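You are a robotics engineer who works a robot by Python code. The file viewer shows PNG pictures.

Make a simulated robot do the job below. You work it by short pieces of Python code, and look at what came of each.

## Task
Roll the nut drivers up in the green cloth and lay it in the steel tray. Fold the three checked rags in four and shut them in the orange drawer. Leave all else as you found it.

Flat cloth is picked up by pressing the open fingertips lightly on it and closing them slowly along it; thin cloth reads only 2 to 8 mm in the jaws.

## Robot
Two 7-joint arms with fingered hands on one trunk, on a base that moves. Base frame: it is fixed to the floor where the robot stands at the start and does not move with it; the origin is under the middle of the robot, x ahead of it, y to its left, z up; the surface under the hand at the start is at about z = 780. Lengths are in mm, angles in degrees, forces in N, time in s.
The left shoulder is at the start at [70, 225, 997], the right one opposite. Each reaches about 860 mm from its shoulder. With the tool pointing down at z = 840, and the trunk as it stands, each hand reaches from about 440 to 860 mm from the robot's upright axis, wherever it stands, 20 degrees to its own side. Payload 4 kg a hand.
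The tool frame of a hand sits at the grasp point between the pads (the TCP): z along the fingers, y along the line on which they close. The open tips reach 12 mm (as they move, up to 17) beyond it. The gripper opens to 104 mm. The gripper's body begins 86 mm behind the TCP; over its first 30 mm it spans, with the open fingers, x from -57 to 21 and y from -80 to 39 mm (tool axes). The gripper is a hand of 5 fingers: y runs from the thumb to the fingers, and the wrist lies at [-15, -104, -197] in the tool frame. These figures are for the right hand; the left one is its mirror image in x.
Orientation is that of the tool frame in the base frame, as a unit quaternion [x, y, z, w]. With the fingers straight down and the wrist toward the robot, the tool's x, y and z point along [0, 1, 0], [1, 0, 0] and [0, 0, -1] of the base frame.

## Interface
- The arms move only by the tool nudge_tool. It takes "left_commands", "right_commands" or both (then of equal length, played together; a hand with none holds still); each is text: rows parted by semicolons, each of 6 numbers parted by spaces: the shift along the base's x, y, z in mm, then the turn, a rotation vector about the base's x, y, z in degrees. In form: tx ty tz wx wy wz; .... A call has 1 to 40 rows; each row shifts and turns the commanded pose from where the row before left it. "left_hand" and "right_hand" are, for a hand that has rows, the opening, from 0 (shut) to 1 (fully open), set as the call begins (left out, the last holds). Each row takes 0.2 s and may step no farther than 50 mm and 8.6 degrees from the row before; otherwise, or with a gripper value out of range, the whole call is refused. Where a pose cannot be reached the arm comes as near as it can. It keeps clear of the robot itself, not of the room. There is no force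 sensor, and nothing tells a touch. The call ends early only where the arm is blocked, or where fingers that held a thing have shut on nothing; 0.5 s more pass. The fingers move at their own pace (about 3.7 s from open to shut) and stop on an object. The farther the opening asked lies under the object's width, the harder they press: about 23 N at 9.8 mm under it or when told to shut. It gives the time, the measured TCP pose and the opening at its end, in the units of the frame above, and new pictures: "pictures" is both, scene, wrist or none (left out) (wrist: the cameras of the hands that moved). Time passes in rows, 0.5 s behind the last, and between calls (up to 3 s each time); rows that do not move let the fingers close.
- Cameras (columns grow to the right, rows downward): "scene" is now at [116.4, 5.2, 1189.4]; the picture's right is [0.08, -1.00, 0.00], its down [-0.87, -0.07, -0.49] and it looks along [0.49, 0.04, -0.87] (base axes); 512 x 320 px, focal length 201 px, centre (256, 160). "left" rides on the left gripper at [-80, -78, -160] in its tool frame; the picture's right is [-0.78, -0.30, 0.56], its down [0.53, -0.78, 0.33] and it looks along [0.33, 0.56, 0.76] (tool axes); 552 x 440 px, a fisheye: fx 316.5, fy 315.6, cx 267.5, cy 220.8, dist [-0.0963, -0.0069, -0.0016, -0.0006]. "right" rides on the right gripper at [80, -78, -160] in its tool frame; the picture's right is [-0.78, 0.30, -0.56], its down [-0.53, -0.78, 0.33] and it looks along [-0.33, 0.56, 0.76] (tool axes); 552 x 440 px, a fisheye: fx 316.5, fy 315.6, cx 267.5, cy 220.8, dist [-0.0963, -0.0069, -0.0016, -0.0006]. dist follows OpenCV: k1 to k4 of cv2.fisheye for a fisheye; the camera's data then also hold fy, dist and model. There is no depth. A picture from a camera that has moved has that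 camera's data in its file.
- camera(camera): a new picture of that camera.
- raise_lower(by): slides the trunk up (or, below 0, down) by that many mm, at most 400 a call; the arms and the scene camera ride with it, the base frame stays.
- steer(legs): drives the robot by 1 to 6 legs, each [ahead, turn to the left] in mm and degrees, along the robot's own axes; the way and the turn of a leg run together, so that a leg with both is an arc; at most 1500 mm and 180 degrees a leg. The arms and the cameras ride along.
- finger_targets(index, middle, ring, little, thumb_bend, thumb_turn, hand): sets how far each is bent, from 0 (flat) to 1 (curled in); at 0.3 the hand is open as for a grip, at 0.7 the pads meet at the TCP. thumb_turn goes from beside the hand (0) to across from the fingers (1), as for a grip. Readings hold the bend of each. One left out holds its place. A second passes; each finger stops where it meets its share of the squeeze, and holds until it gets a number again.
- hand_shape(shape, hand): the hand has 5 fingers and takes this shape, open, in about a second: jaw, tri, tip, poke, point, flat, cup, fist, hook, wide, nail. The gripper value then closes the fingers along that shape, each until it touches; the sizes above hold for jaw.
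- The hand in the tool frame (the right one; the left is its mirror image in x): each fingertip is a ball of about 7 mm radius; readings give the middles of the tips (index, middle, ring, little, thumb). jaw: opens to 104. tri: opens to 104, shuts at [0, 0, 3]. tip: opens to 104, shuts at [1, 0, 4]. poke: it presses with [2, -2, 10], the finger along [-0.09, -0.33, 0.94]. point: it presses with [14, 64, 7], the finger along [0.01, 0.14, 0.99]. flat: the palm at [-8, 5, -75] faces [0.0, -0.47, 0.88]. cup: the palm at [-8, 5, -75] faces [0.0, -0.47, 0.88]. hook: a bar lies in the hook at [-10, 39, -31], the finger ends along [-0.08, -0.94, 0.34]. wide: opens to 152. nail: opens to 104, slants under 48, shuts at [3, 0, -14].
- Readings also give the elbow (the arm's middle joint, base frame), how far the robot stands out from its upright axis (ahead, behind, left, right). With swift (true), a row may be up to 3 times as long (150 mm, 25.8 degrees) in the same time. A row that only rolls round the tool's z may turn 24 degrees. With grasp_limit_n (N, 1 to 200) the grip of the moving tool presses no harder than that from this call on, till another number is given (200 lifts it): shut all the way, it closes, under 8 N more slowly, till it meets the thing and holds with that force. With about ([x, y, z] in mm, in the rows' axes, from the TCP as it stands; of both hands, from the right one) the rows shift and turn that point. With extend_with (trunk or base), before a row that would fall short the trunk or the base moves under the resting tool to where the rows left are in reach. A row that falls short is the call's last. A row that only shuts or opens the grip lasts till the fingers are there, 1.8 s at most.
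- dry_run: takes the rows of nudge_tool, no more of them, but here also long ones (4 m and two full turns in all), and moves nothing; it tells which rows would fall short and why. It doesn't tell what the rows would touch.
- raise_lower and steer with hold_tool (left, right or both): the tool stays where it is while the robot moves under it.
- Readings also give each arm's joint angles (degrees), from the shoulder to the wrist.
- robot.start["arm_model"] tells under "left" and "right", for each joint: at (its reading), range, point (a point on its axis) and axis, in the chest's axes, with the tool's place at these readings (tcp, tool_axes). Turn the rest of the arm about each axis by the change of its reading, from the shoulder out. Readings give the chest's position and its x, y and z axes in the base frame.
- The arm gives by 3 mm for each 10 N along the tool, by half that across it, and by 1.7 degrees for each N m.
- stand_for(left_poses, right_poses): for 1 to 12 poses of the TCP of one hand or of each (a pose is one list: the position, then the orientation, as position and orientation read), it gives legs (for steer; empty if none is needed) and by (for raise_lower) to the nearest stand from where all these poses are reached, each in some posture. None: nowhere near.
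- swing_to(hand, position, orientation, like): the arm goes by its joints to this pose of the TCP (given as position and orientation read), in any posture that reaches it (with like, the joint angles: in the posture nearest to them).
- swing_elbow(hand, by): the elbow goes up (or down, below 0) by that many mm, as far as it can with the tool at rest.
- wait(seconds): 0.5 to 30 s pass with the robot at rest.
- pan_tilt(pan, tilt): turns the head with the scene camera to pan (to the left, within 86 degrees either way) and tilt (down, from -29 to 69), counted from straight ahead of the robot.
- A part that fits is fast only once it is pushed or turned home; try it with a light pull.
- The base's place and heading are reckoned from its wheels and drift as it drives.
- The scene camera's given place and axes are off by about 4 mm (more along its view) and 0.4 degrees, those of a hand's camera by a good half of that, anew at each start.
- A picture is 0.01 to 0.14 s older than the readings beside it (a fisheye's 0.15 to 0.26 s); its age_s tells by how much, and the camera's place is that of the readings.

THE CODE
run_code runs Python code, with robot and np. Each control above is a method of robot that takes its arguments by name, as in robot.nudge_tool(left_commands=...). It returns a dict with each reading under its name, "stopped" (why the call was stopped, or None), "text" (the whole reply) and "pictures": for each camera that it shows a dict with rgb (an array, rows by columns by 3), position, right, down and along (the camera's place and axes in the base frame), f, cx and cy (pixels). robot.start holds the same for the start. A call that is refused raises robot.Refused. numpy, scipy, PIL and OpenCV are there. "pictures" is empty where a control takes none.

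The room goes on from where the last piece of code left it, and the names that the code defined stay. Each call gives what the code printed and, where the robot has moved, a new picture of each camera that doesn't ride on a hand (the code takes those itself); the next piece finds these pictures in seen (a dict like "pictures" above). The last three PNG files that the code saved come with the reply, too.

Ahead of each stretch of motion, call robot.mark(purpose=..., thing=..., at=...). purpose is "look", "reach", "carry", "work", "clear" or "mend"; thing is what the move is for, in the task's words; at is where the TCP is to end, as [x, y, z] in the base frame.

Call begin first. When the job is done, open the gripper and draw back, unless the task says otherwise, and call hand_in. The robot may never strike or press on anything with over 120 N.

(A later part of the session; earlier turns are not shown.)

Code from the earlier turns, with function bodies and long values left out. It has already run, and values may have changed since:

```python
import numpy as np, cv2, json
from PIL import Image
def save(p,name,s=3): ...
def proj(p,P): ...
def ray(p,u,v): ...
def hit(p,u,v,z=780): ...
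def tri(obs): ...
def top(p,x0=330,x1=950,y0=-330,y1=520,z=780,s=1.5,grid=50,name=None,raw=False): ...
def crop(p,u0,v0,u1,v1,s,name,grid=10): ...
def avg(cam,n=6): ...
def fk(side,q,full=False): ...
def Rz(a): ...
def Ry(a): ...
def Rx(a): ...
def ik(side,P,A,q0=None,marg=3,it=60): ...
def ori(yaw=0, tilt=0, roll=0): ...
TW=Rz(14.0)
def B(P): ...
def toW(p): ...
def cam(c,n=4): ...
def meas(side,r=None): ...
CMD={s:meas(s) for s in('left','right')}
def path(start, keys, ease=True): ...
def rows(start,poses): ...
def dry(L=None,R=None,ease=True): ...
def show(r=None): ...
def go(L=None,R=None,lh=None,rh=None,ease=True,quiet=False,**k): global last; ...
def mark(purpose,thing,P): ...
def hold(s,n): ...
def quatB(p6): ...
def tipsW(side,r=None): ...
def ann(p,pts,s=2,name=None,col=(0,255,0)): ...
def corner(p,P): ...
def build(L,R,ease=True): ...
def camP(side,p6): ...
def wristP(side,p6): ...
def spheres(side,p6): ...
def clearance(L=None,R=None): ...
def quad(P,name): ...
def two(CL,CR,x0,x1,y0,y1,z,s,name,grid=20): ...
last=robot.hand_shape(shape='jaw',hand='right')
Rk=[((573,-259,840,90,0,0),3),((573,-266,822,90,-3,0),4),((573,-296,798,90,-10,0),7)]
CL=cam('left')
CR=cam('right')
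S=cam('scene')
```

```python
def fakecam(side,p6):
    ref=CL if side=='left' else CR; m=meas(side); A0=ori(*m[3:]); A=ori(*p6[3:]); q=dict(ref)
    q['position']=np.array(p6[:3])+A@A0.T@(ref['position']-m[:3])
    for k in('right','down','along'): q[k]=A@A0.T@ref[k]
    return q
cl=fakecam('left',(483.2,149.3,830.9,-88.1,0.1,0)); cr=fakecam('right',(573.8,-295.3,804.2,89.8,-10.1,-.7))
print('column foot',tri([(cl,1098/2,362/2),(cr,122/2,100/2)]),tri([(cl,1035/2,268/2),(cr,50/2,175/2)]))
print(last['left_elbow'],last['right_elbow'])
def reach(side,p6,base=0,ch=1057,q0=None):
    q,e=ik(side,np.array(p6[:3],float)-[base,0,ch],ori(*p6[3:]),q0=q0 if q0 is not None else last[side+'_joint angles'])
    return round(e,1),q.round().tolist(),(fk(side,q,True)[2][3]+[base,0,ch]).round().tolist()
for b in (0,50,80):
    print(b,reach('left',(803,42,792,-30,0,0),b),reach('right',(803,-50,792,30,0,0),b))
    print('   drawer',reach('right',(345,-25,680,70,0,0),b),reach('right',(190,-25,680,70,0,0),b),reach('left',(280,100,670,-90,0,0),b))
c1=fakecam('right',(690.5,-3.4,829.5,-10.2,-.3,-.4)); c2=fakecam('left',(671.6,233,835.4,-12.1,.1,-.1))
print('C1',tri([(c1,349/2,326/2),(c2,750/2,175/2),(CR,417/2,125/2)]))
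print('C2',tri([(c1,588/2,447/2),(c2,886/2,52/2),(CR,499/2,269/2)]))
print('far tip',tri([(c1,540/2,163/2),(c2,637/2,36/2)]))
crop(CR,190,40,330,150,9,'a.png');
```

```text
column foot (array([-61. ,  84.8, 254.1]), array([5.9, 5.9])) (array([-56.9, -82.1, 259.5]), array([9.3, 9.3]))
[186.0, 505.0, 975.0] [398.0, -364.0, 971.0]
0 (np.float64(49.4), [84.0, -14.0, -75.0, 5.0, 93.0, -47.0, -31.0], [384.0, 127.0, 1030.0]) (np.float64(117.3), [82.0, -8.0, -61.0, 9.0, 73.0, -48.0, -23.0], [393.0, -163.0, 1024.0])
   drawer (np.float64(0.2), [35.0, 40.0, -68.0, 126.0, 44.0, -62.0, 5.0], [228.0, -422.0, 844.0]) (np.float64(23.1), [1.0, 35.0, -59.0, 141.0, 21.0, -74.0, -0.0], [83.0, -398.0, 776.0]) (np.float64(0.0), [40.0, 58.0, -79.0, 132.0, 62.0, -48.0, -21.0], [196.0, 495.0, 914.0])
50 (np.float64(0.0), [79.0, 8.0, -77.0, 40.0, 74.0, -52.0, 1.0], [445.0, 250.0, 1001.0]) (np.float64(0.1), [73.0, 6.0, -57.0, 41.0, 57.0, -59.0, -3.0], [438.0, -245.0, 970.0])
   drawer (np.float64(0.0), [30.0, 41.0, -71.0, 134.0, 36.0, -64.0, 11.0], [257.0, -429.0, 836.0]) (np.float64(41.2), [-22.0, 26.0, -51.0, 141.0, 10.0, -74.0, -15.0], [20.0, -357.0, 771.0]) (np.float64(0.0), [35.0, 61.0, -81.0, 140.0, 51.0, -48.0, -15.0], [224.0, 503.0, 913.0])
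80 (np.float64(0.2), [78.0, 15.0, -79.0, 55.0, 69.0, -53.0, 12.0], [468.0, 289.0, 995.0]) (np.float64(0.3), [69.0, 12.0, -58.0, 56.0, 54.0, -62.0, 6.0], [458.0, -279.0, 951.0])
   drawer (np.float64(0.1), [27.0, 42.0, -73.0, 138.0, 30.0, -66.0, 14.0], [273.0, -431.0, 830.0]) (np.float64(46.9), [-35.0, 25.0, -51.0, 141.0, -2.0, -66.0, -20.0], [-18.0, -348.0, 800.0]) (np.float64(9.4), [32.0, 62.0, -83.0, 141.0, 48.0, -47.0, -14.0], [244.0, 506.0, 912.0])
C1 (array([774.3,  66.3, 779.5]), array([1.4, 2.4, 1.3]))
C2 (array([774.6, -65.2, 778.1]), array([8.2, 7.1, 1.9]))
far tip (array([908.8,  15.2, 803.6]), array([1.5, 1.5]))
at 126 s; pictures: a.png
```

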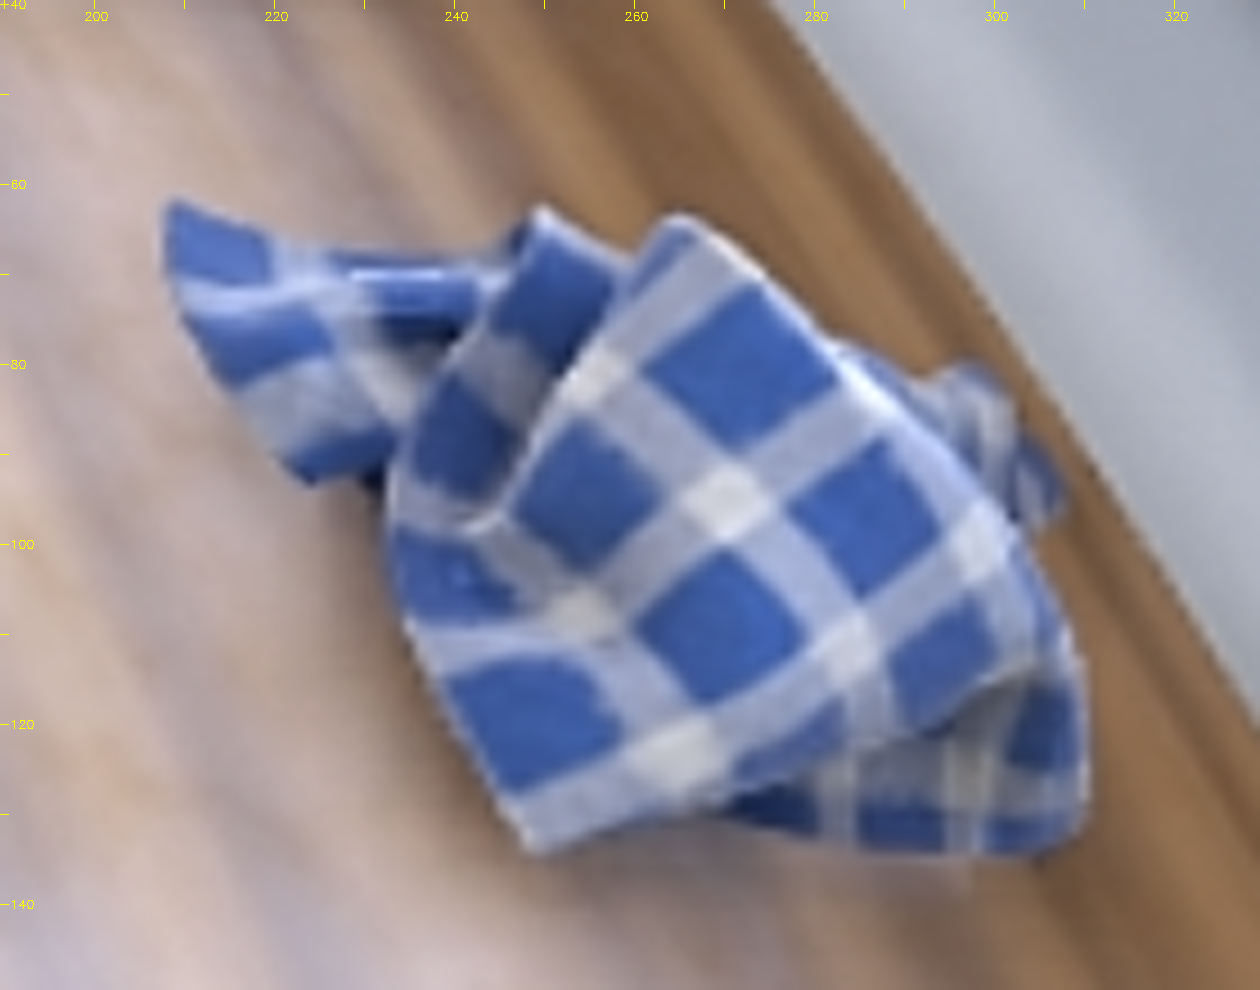

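```python
_show=show
def show(r=None):
    r=r or last
    print('t',r['t'],'stopped',r['stopped'],'chest z',r['chest position'][2])
    for s in('left','right'):
        print(' ',s,meas(s,r).round(1).tolist(),'err',(meas(s,r)-CMD[s]).round(1).tolist(),'w',r[s+'_grip_width'],'q',np.round(r[s+'_joint angles']).astype(int).tolist(),'elb',(TW.T@r[s+'_elbow']).round().astype(int).tolist())
def resync():
    for s in CMD: CMD[s]=meas(s)
HIST=[]
def snap(n=4):
    global CL,CR,S
    CL=cam('left',n); CR=cam('right',n); S=cam('scene',n); HIST.append((last['t'],CL,CR,S))
mark('reach','blue checked rag, two corners',(790,45,835))
last=robot.steer(legs=[[70,0]]); resync(); show(); print(last['robot x, y, heading'])
Lk=[((770,70,850,-60,0,0),8),((785,48,838,-60,0,0),3)]
Rk=[((770,-80,860,58,0,0),8),((785,-50,838,60,0,0),3)]
print(clearance(Lk,Rk)); dry(Lk,Rk)
```

```text
t 128.1 stopped None chest z 1056.8
  left [669.5, 203.3, 837.4, -79.9, 8.4, -0.0] err [0.0, 0.0, 0.0, 0.0, 0.0, 0.0] w 34.8 q [68, 44, -60, 74, 109, -73, -58] elb [374, 445, 975]
  right [681.3, -216.0, 895.7, 35.1, 0.0, -0.4] err [0.0, 0.0, 0.0, 0.0, 0.0, 0.0] w 65.9 q [66, 46, -48, 94, 71, -77, 3] elb [369, -449, 971]
[69.3, 17.3, 14.4]
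[317, 285, 246, 205, 162, 122, 87, 60, 37, 17, 6]
{'left': array([25.6,  3.7]), 'right': array([24.9,  3.7])}
every row is in reach
left fingertips at the last pose, as now bent (base frame): [[764.0, 215.0, 833.0], [776.0, 226.0, 833.0], [788.0, 238.0, 837.0], [801.0, 247.0, 849.0], [733.0, 255.0, 835.0]]
right fingertips at the last pose, as now bent (base frame): [[780.0, 182.0, 833.0], [796.0, 177.0, 833.0], [813.0, 173.0, 836.0], [826.0, 169.0, 849.0], [763.0, 102.0, 834.0]]
at 128 s; pictures: scene
```

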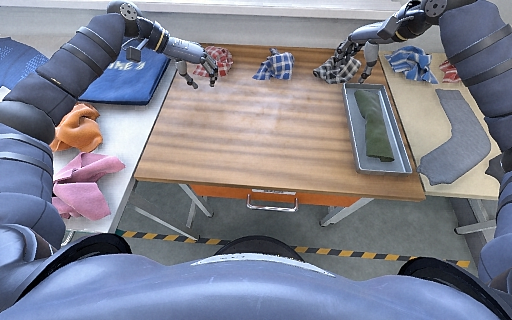

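```python
Lk=[((770,70,850,-60,0,0),8),((785,48,835,-60,0,0),3)]
Rk=[((760,-125,860,58,0,0),8),((775,-105,842,60,0,0),3)]
print(clearance(Lk,Rk))
go(L=Lk,R=Rk,lh=26,rh=26); snap()
ann(CL,[(774,66,781),(774,-66,781)],name='a.png'); ann(CR,[(774,66,781),(774,-66,781)],name='b.png')
two(CL,CR,720,900,-100,100,782,3.6,'c.png')
```

```text
[321, 293, 261, 225, 190, 156, 127, 105, 86, 71, 62]
t 130.8 stopped None chest z 1057.5
  left [786.2, 47.7, 833.7, -60.1, -0.2, 0.2] err [1.2, -0.3, -1.3, -0.1, -0.2, 0.2] w 26.3 q [80, 11, -70, 42, 91, -64, -36] elb [465, 274, 1011]
  right [776.2, -105.2, 840.4, 60.0, -0.0, 0.1] err [1.2, -0.2, -1.6, 0.0, -0.0, 0.1] w 26.3 q [73, 18, -52, 51, 78, -73, -37] elb [452, -309, 977]
at 131 s; pictures: scene, a.png, b.png, c.png
```

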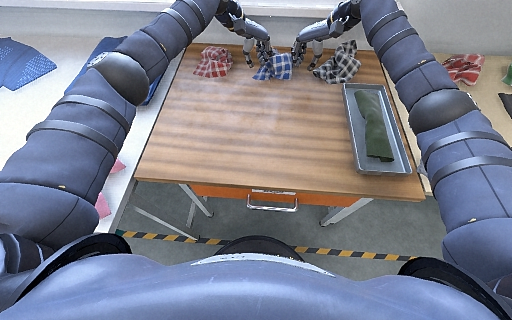

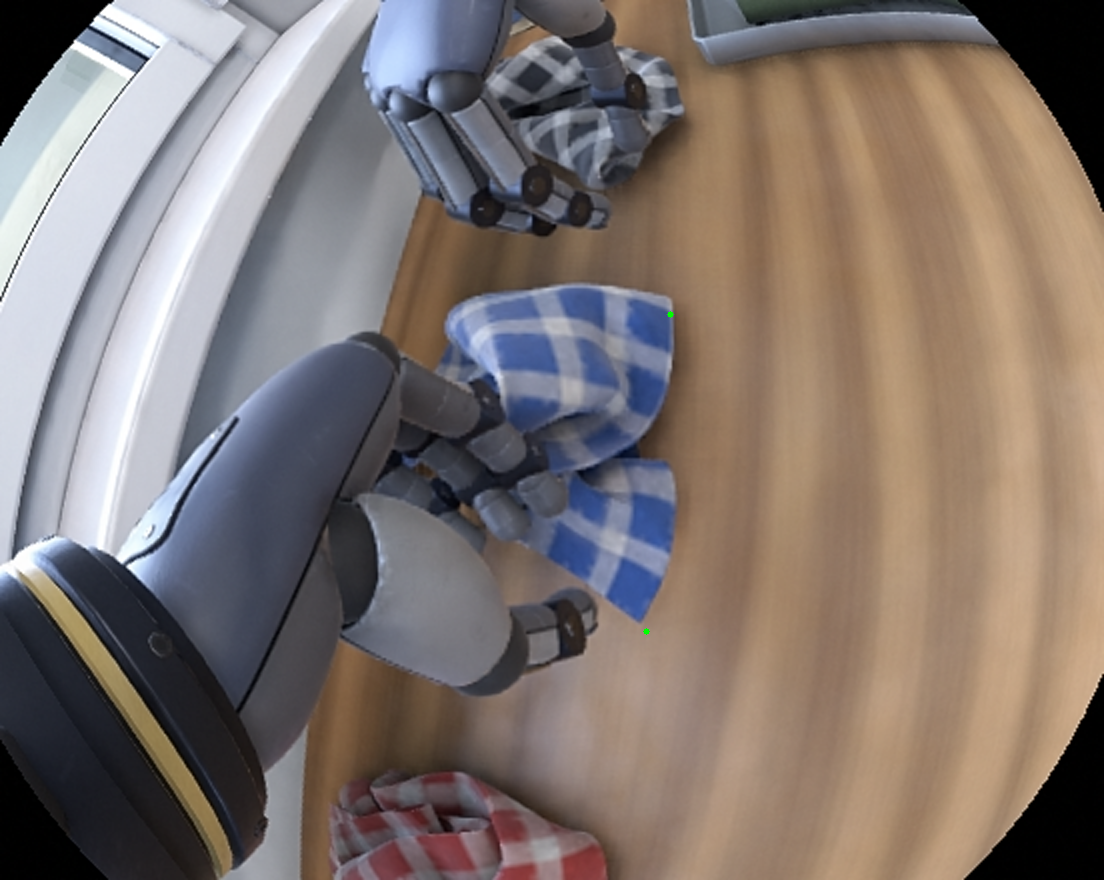

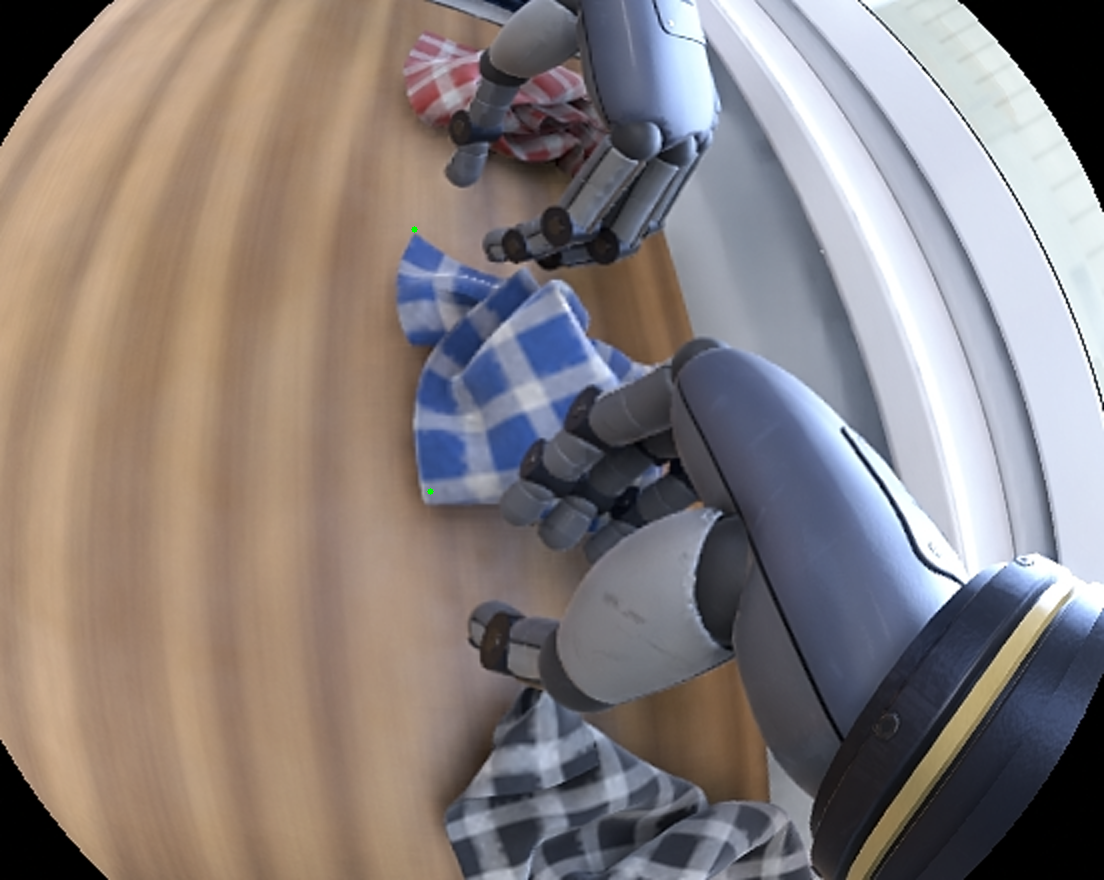

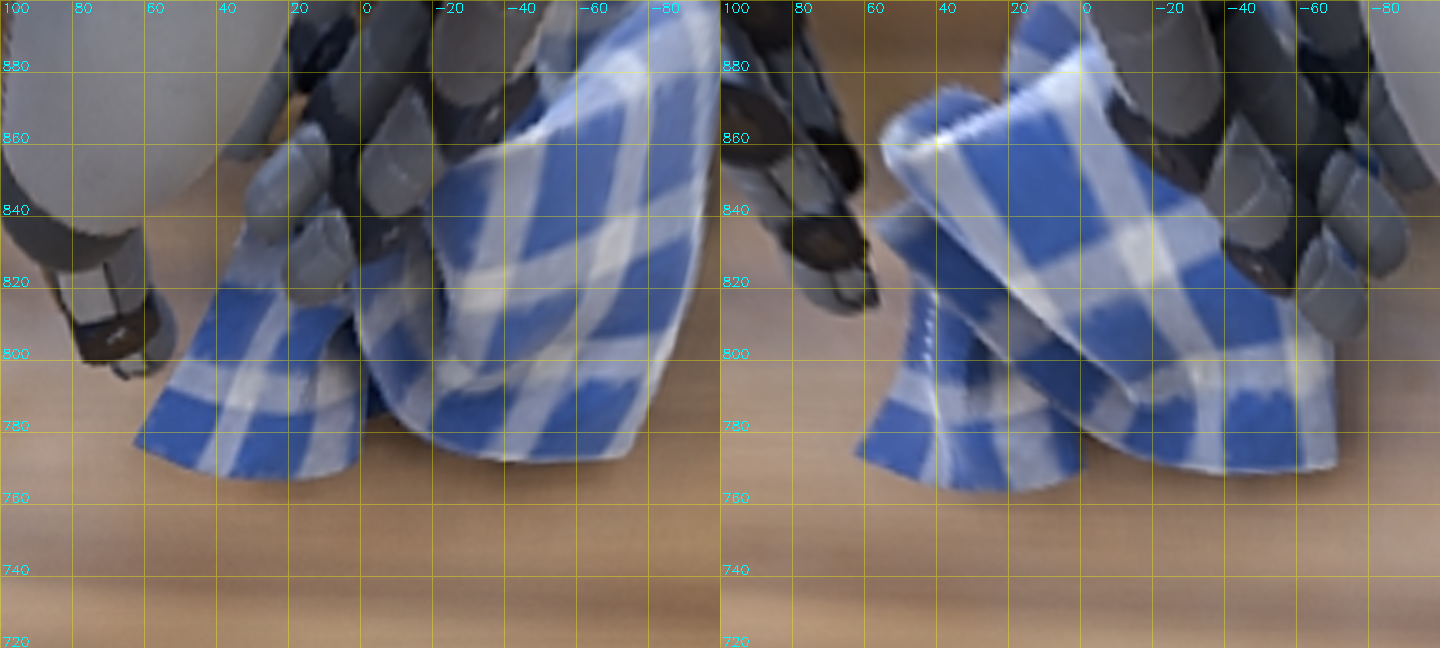

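```python
def dirv(yaw): return np.array([np.cos(np.radians(yaw)),np.sin(np.radians(yaw))])
def pinch_poses(thumb,yaw,op,z,adv,tilt=1,roll=0):
    d=dirv(yaw); c=np.array(thumb)+d*(op/2+7.5)
    return np.r_[c,z,yaw,tilt,roll],np.r_[c+d*adv,z,yaw,tilt,roll]
a,b=pinch_poses((778,59),-54,26,792.3,7)
mark('reach','blue checked rag, left corner',a)
go(L=[(a+[0,0,14,0,0,0],3),(a,3)])
print(tipsW('left').round(1))
go(L=[(b,5)],lh=0,grasp_limit_n=15,ease=False)
print(last['left_fingertips'])
go(L=[(b+[-6,12,22,0,0,0],4)]); snap()
def pair(b1,b2,name,s=4):
    Image.fromarray(np.hstack([crop(CL,*b1,s,None,0),crop(CR,*b2,s,None,0)])).save(name)
pair((200,120,380,340),(160,50,340,270),'a.png')
```

```text
t 132.4 stopped None chest z 1057.6
  left [791.3, 42.0, 793.6, -53.9, 1.0, 0.2] err [1.2, -0.4, 1.3, 0.1, -0.0, 0.2] w 26.6 q [76, 12, -71, 44, 86, -57, -29] elb [460, 274, 988]
  right [775.7, -105.1, 841.2, 60.0, 0.1, 0.0] err [0.7, -0.1, -0.8, 0.0, 0.1, 0.0] w 26.3 q [73, 18, -52, 51, 78, -73, -37] elb [452, -309, 977]
[[798.2  23.6 790.4]
 [812.   32.3 790.9]
 [824.9  42.4 794.2]
 [838.3  49.8 805.6]
 [779.   57.4 790.1]]
t 133.9 stopped None chest z 1057.5
  left [795.5, 35.6, 794.2, -53.9, 1.1, 0.2] err [1.4, -1.2, 1.9, 0.1, 0.1, 0.2] w 0.0 q [77, 10, -70, 41, 87, -57, -31] elb [462, 263, 990]
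  right [775.8, -105.1, 841.1, 60.0, 0.1, 0.1] err [0.8, -0.1, -0.9, 0.0, 0.1, 0.1] w 26.3 q [73, 18, -52, 51, 78, -73, -37] elb [452, -309, 977]
[[-6.2, 6.4, 5.9], [10.5, 0.5, 4.8], [28.9, 0.9, 0.1], [42.8, 1.3, -12.1], [-0.6, -8.3, 4.1]]
t 135.5 stopped None chest z 1057.5
  left [789.4, 49.2, 813.7, -53.9, 0.9, 0.2] err [1.3, 0.4, -0.6, 0.1, -0.1, 0.2] w 0.0 q [78, 13, -70, 46, 86, -60, -28] elb [460, 283, 996]
  right [776.1, -105.0, 840.9, 60.0, -0.0, 0.1] err [1.1, 0.0, -1.1, 0.0, -0.0, 0.1] w 26.3 q [73, 18, -52, 51, 78, -73, -37] elb [452, -309, 977]
at 141 s; pictures: scene, a.png
```

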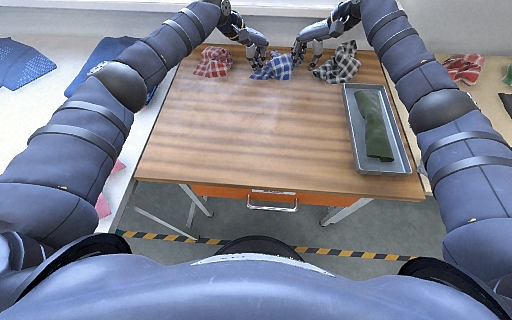

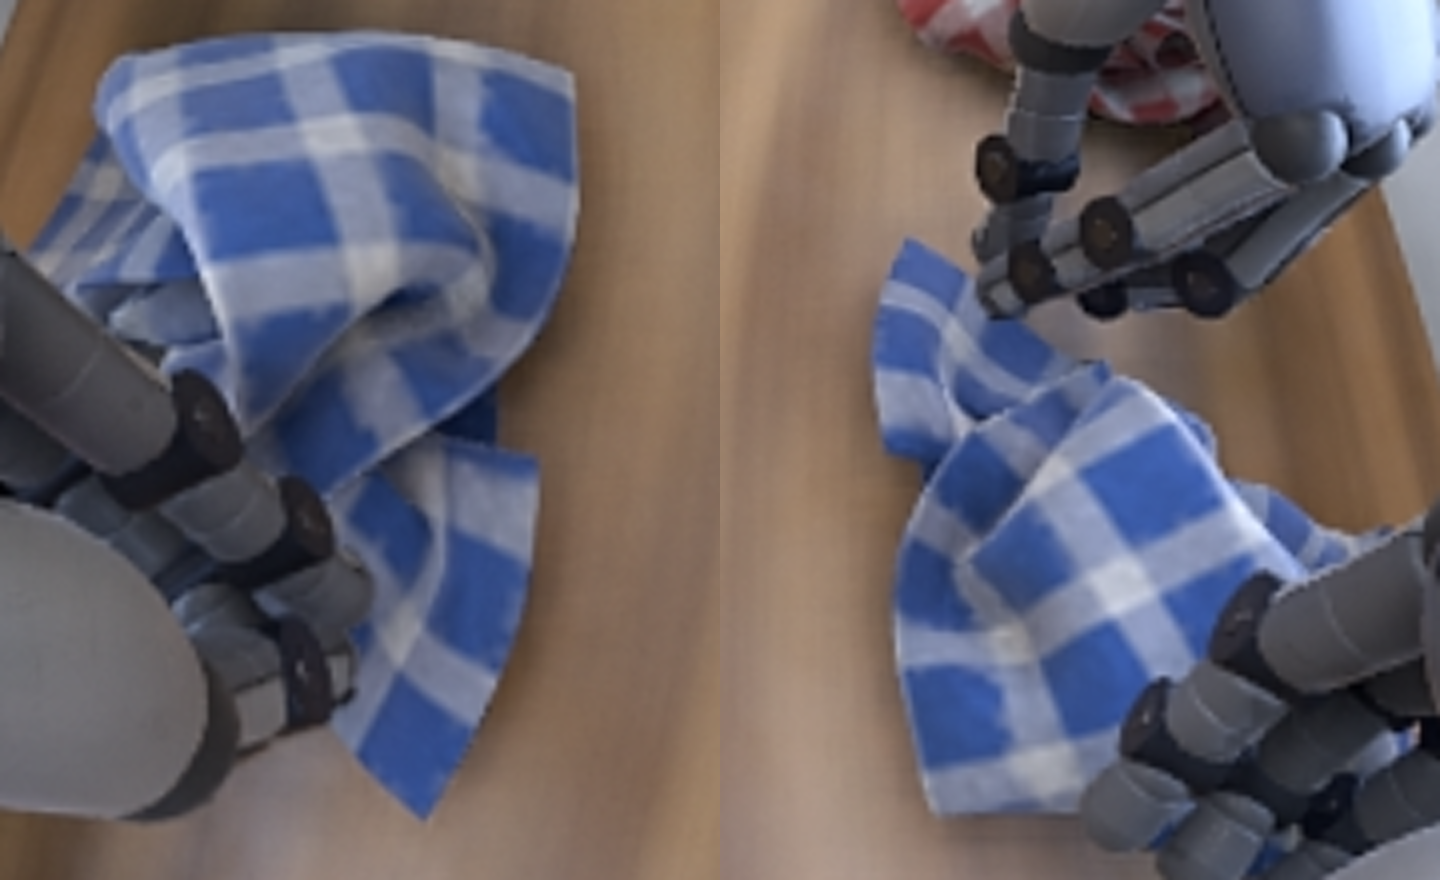

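```python
two(CL,CR,720,860,-100,110,782,3.4,'c.png')
print(tri([(CL,200+428/4,120+820/4),(CR,160+(906-720)/4,50+238/4)]))
print(tri([(CL,200+540/4,120+456/4),(CR,160+(885-720)/4,50+455/4)]))
print(tri([(CL,200+574/4,120+72/4),(CR,160+(933-720)/4,50+815/4)]))
```

```text
(array([775.5,  74.1, 780.3]), array([1., 1.]))
(array([768.4,   8.5, 780.3]), array([1.2, 1.2]))
(array([773.8, -72.2, 779.8]), array([1., 1.]))
at 141 s; pictures: c.png
```

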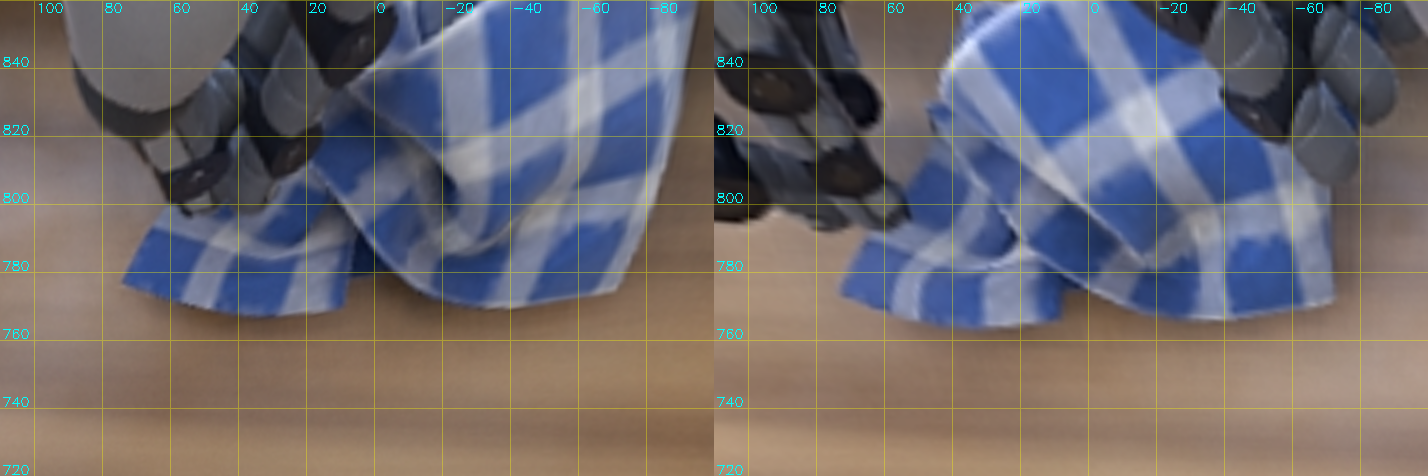

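```python
a,b=pinch_poses((778.5,70),-60,28,790.8,7,tilt=2.5)
mark('mend','blue checked rag, left corner',a)
go(L=[(a+[0,0,14,0,0,0],5),(a,3)],lh=28)
print(tipsW('left').round(1)); snap(2)
pair((200,120,380,340),(160,50,340,270),'a.png')
```

```text
t 143.5 stopped None chest z 1057.6
  left [790.1, 51.4, 793.1, -60.0, 2.5, 0.4] err [0.9, 0.0, 2.3, 0.0, -0.0, 0.4] w 28.1 q [76, 12, -67, 41, 90, -60, -40] elb [459, 275, 983]
  right [775.6, -104.8, 841.4, 60.0, 0.1, 0.0] err [0.6, 0.2, -0.6, 0.0, 0.1, 0.0] w 26.3 q [73, 18, -52, 51, 78, -73, -37] elb [452, -309, 977]
[[794.7  30.1 790.8]
 [810.3  38.4 789.8]
 [824.4  45.6 794.4]
 [836.9  53.3 805.6]
 [778.8  70.4 788.2]]
at 144 s; pictures: scene, a.png
```

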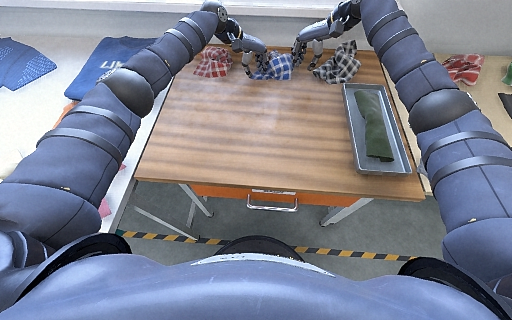

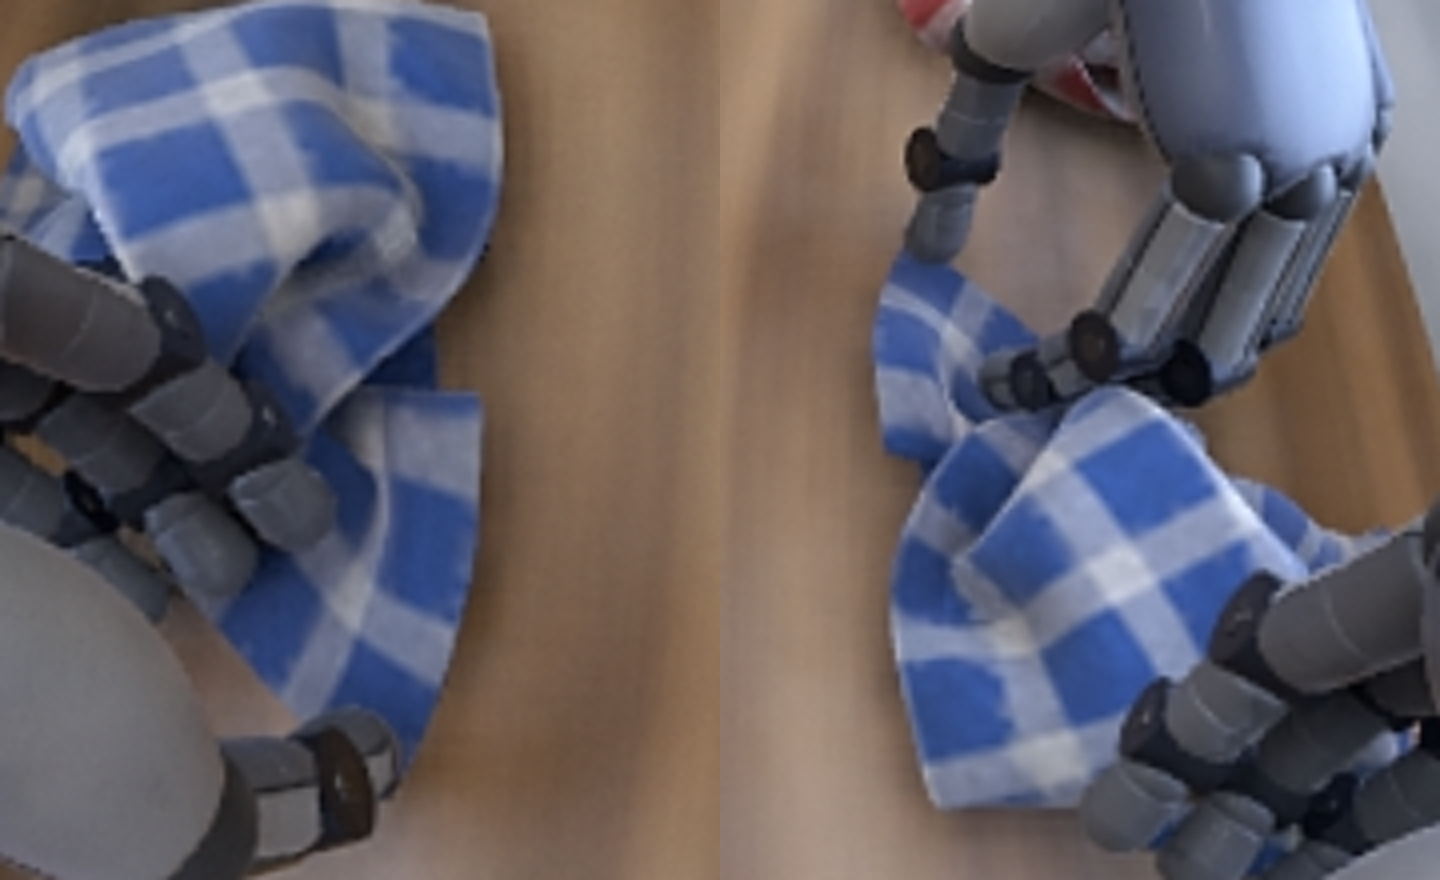

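```python
go(L=[(b+[0,0,.6,0,0,0],6)],lh=0,grasp_limit_n=15,ease=False)
print(last['left_fingertips'],tipsW('left').round(1)); snap(2)
pair((200,120,380,340),(160,50,340,270),'a.png')
```

```text
t 145.2 stopped None chest z 1057.5
  left [793.8, 45.1, 793.1, -60.0, 2.5, 0.4] err [1.0, -0.2, 1.7, 0.0, -0.0, 0.4] w 0.0 q [76, 10, -66, 38, 90, -60, -42] elb [461, 264, 985]
  right [775.6, -105.0, 841.4, 60.0, 0.1, 0.0] err [0.6, 0.0, -0.6, 0.0, 0.1, 0.0] w 26.3 q [73, 18, -52, 51, 78, -73, -37] elb [452, -309, 977]
[[-6.2, 2.3, 4.3], [12.0, 0.5, 4.6], [28.0, 0.0, 0.5], [44.0, 1.1, -13.8], [1.4, -7.5, 4.5]] [[789.7  39.9 788.9]
 [804.6  50.5 788.6]
 [818.   59.1 792.8]
 [832.   66.7 807.2]
 [791.4  52.1 788.3]]
at 145 s; pictures: scene, a.png
```

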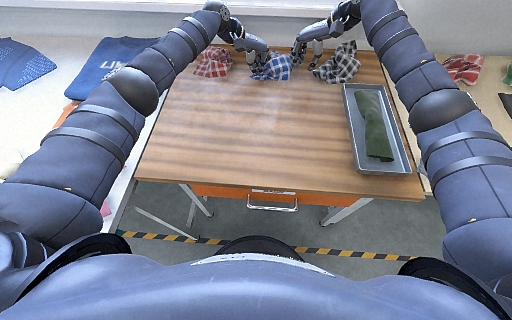

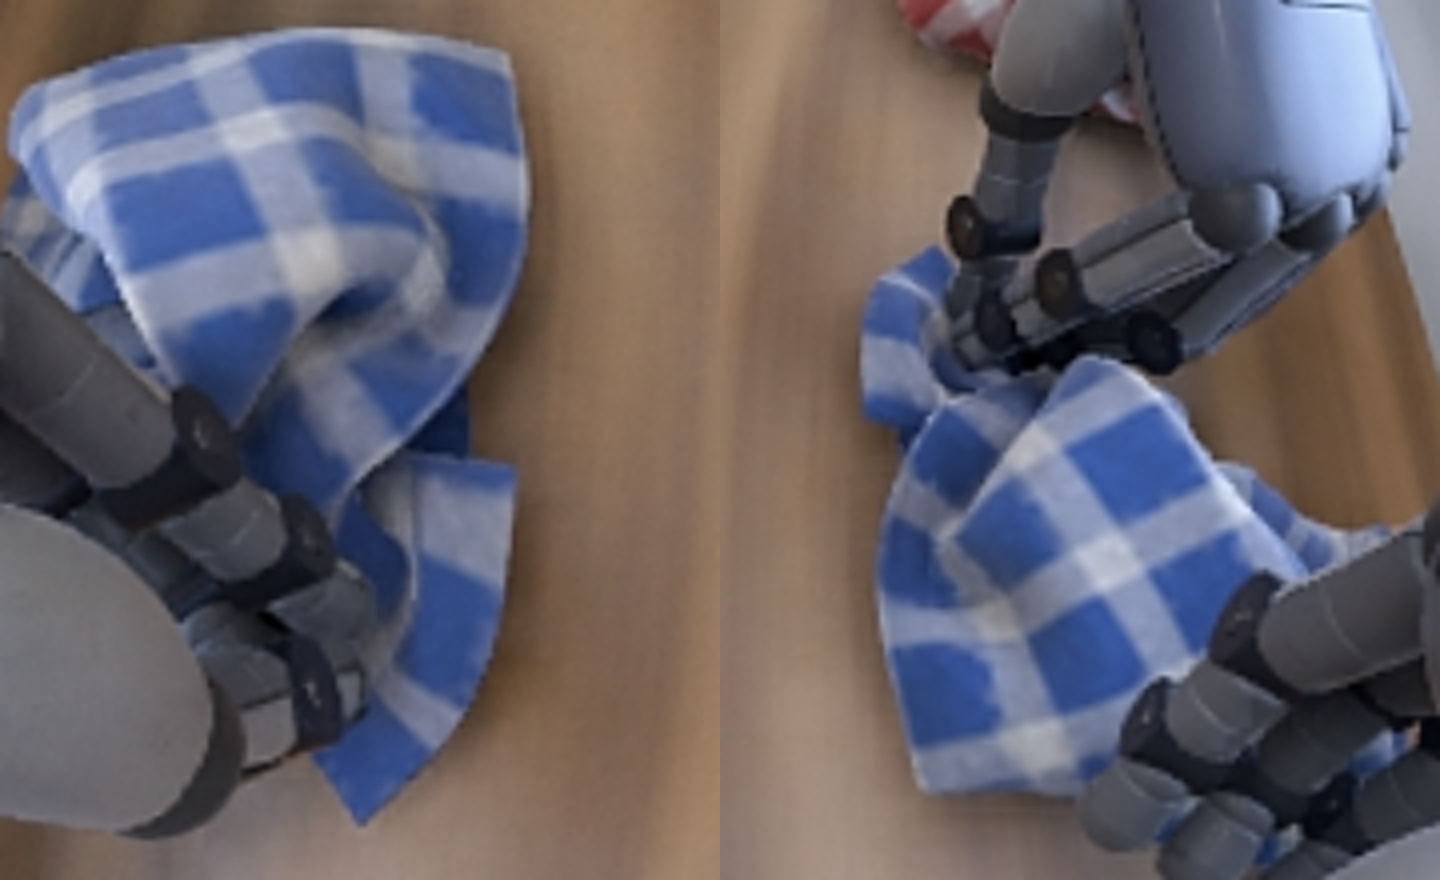

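```python
mark('mend','blue checked rag, left corner',(790,52,808))
go(L=[((790,52,810,-60,2,0),4)],quiet=True); snap(2)
pair((200,120,380,340),(160,50,340,270),'a.png')
two(CL,CR,720,860,-100,110,782,3.4,'c.png')
```

```text
at 150 s; pictures: scene, a.png, c.png
```

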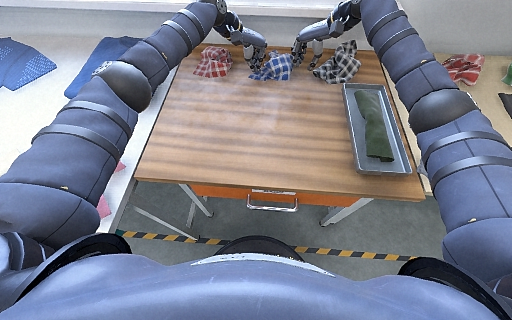

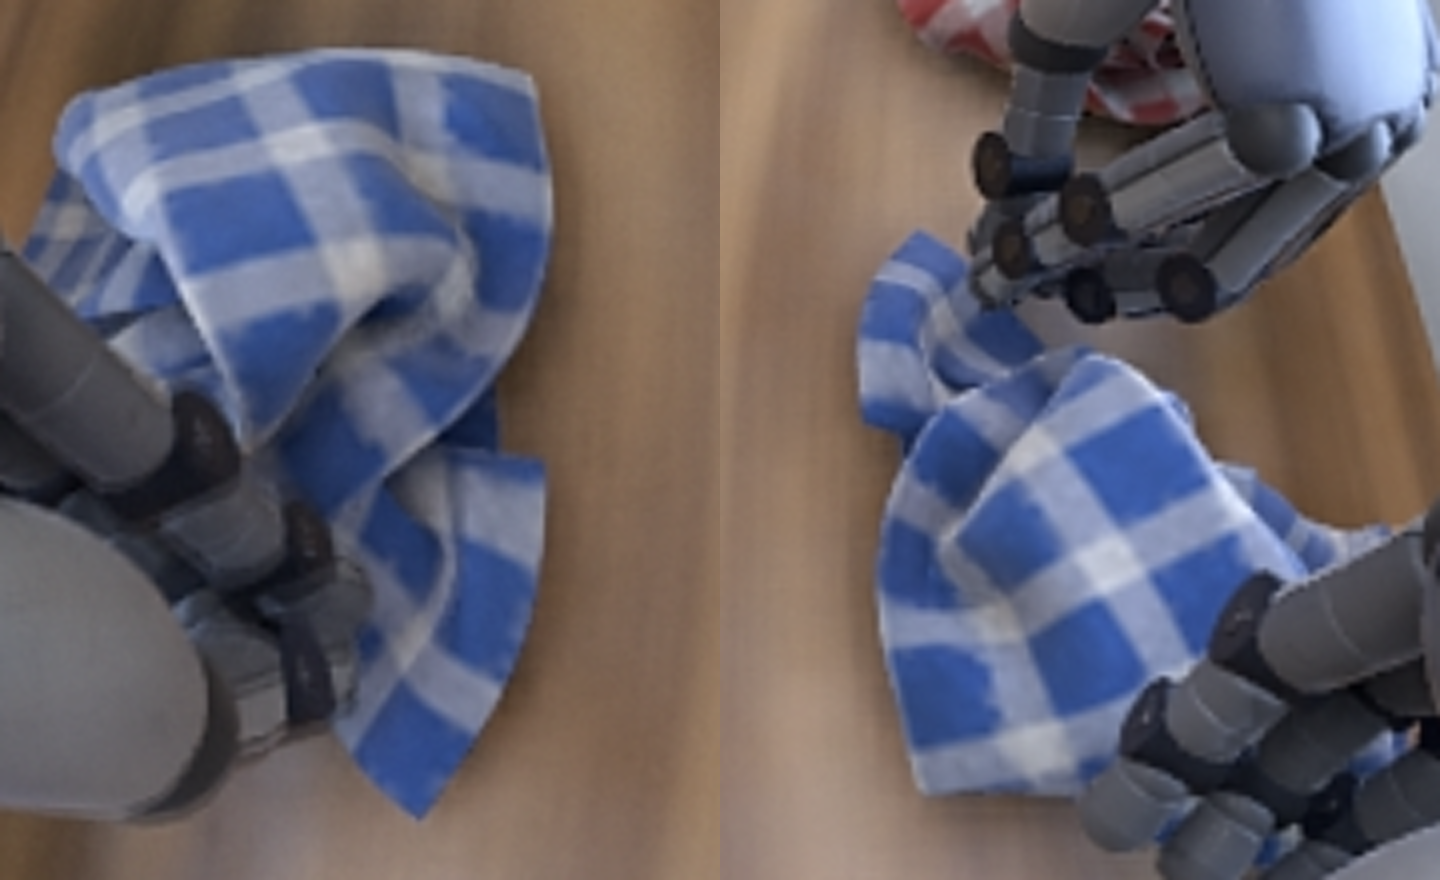

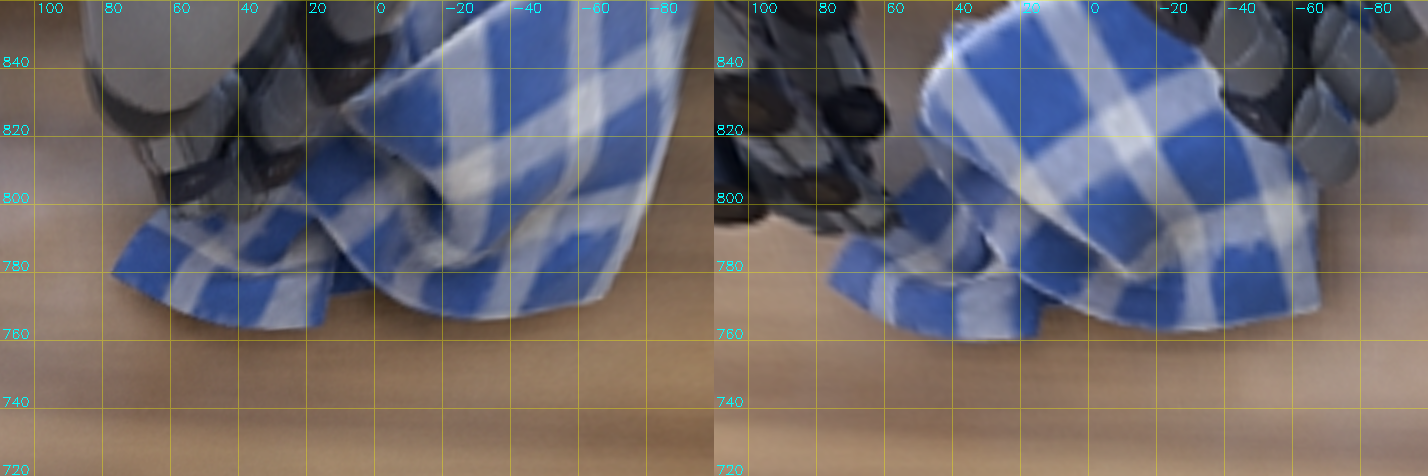

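```python
a,b=pinch_poses((782,70),-60,32,792.2,-15,tilt=1.8)
mark('mend','blue checked rag, left corner',a)
go(L=[(a+[0,0,14,0,0,0],5),(a,3)],lh=32)
print(tipsW('left').round(1))
go(L=[(b,5),(b,1)],lh=0,grasp_limit_n=15,ease=False)
print(last['left_fingertips'],tipsW('left').round(1)); snap(2)
pair((200,120,380,340),(160,50,340,270),'a.png')
```

```text
t 152.5 stopped None chest z 1057.6
  left [795.0, 49.4, 794.2, -60.0, 1.9, -0.0] err [1.2, -0.2, 2.0, 0.0, 0.1, -0.0] w 32.9 q [77, 10, -68, 37, 92, -60, -42] elb [462, 263, 991]
  right [775.6, -105.1, 841.4, 60.0, 0.1, 0.0] err [0.6, -0.1, -0.6, 0.0, 0.1, 0.0] w 26.3 q [73, 18, -52, 51, 78, -73, -37] elb [452, -309, 977]
[[802.1  27.  791.2]
 [816.1  34.  790.5]
 [831.4  42.9 795.3]
 [843.3  49.  807.8]
 [782.9  70.1 790.1]]
t 154.2 stopped None chest z 1057.5
  left [787.8, 62.2, 793.9, -60.0, 1.9, -0.0] err [1.6, -0.5, 1.7, 0.0, 0.1, -0.0] w 0.0 q [76, 13, -68, 42, 91, -60, -40] elb [458, 284, 986]
  right [775.9, -104.9, 841.0, 60.0, -0.0, 0.1] err [0.9, 0.1, -1.0, 0.0, -0.0, 0.1] w 26.3 q [73, 18, -52, 51, 78, -73, -37] elb [452, -309, 977]
[[-6.6, 3.4, 4.2], [10.8, 0.4, 5.1], [27.3, -0.1, 0.0], [43.4, 2.2, -11.9], [-0.1, -9.9, 3.6]] [[783.9  55.8 789.8]
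 [797.5  67.1 788.8]
 [811.4  75.9 793.9]
 [826.3  82.3 805.9]
 [782.9  70.6 790. ]]
at 154 s; pictures: scene, a.png
```

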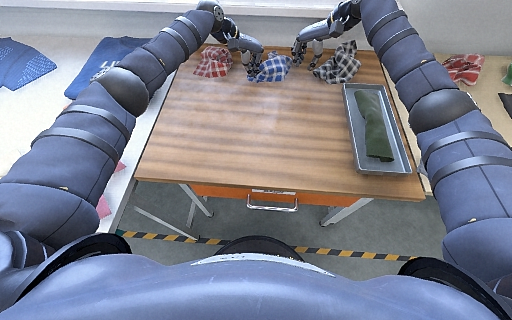

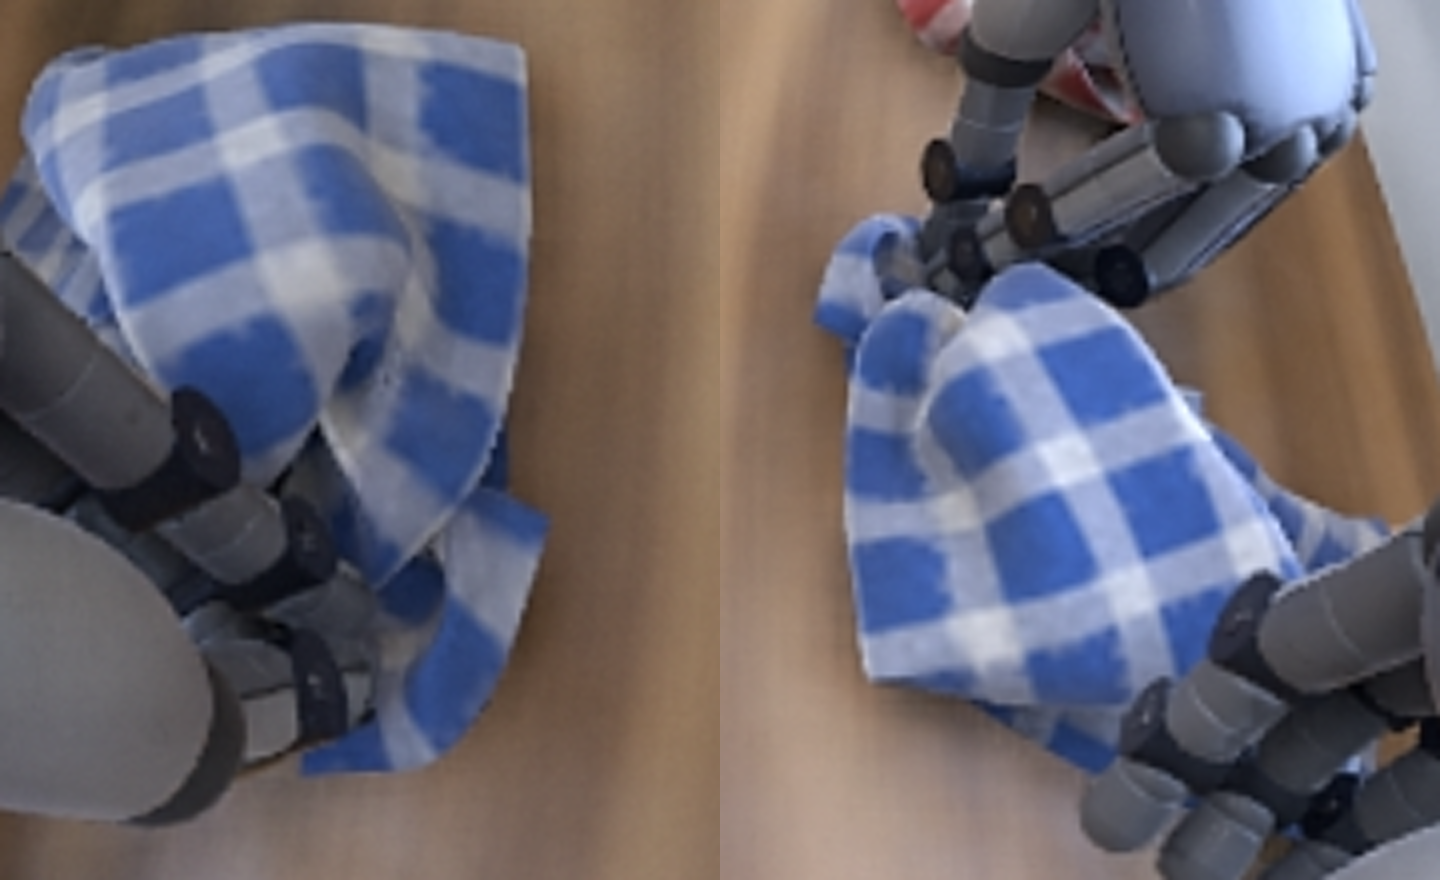

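```python
go(L=[((782,72,815,-60,2,0),4)]); snap(2)
print(last['left_fingertips'])
pair((200,120,380,340),(160,30,340,250),'a.png')
two(CL,CR,720,860,-100,120,782,3.2,'c.png')
```

```text
t 155.8 stopped None chest z 1057.5
  left [782.8, 72.3, 814.4, -59.9, 1.6, -0.0] err [0.8, 0.3, -0.6, 0.1, -0.4, -0.0] w 0.0 q [77, 16, -68, 47, 91, -62, -38] elb [456, 300, 993]
  right [776.2, -105.0, 840.9, 60.0, -0.0, 0.1] err [1.2, 0.0, -1.1, 0.0, -0.0, 0.1] w 26.3 q [73, 18, -52, 51, 78, -73, -37] elb [452, -309, 977]
[[-7.4, 2.4, 4.0], [11.8, 2.2, 4.5], [28.1, 0.8, 0.4], [43.4, 2.2, -11.9], [2.1, 0.9, 2.4]]
at 156 s; pictures: scene, a.png, c.png
```

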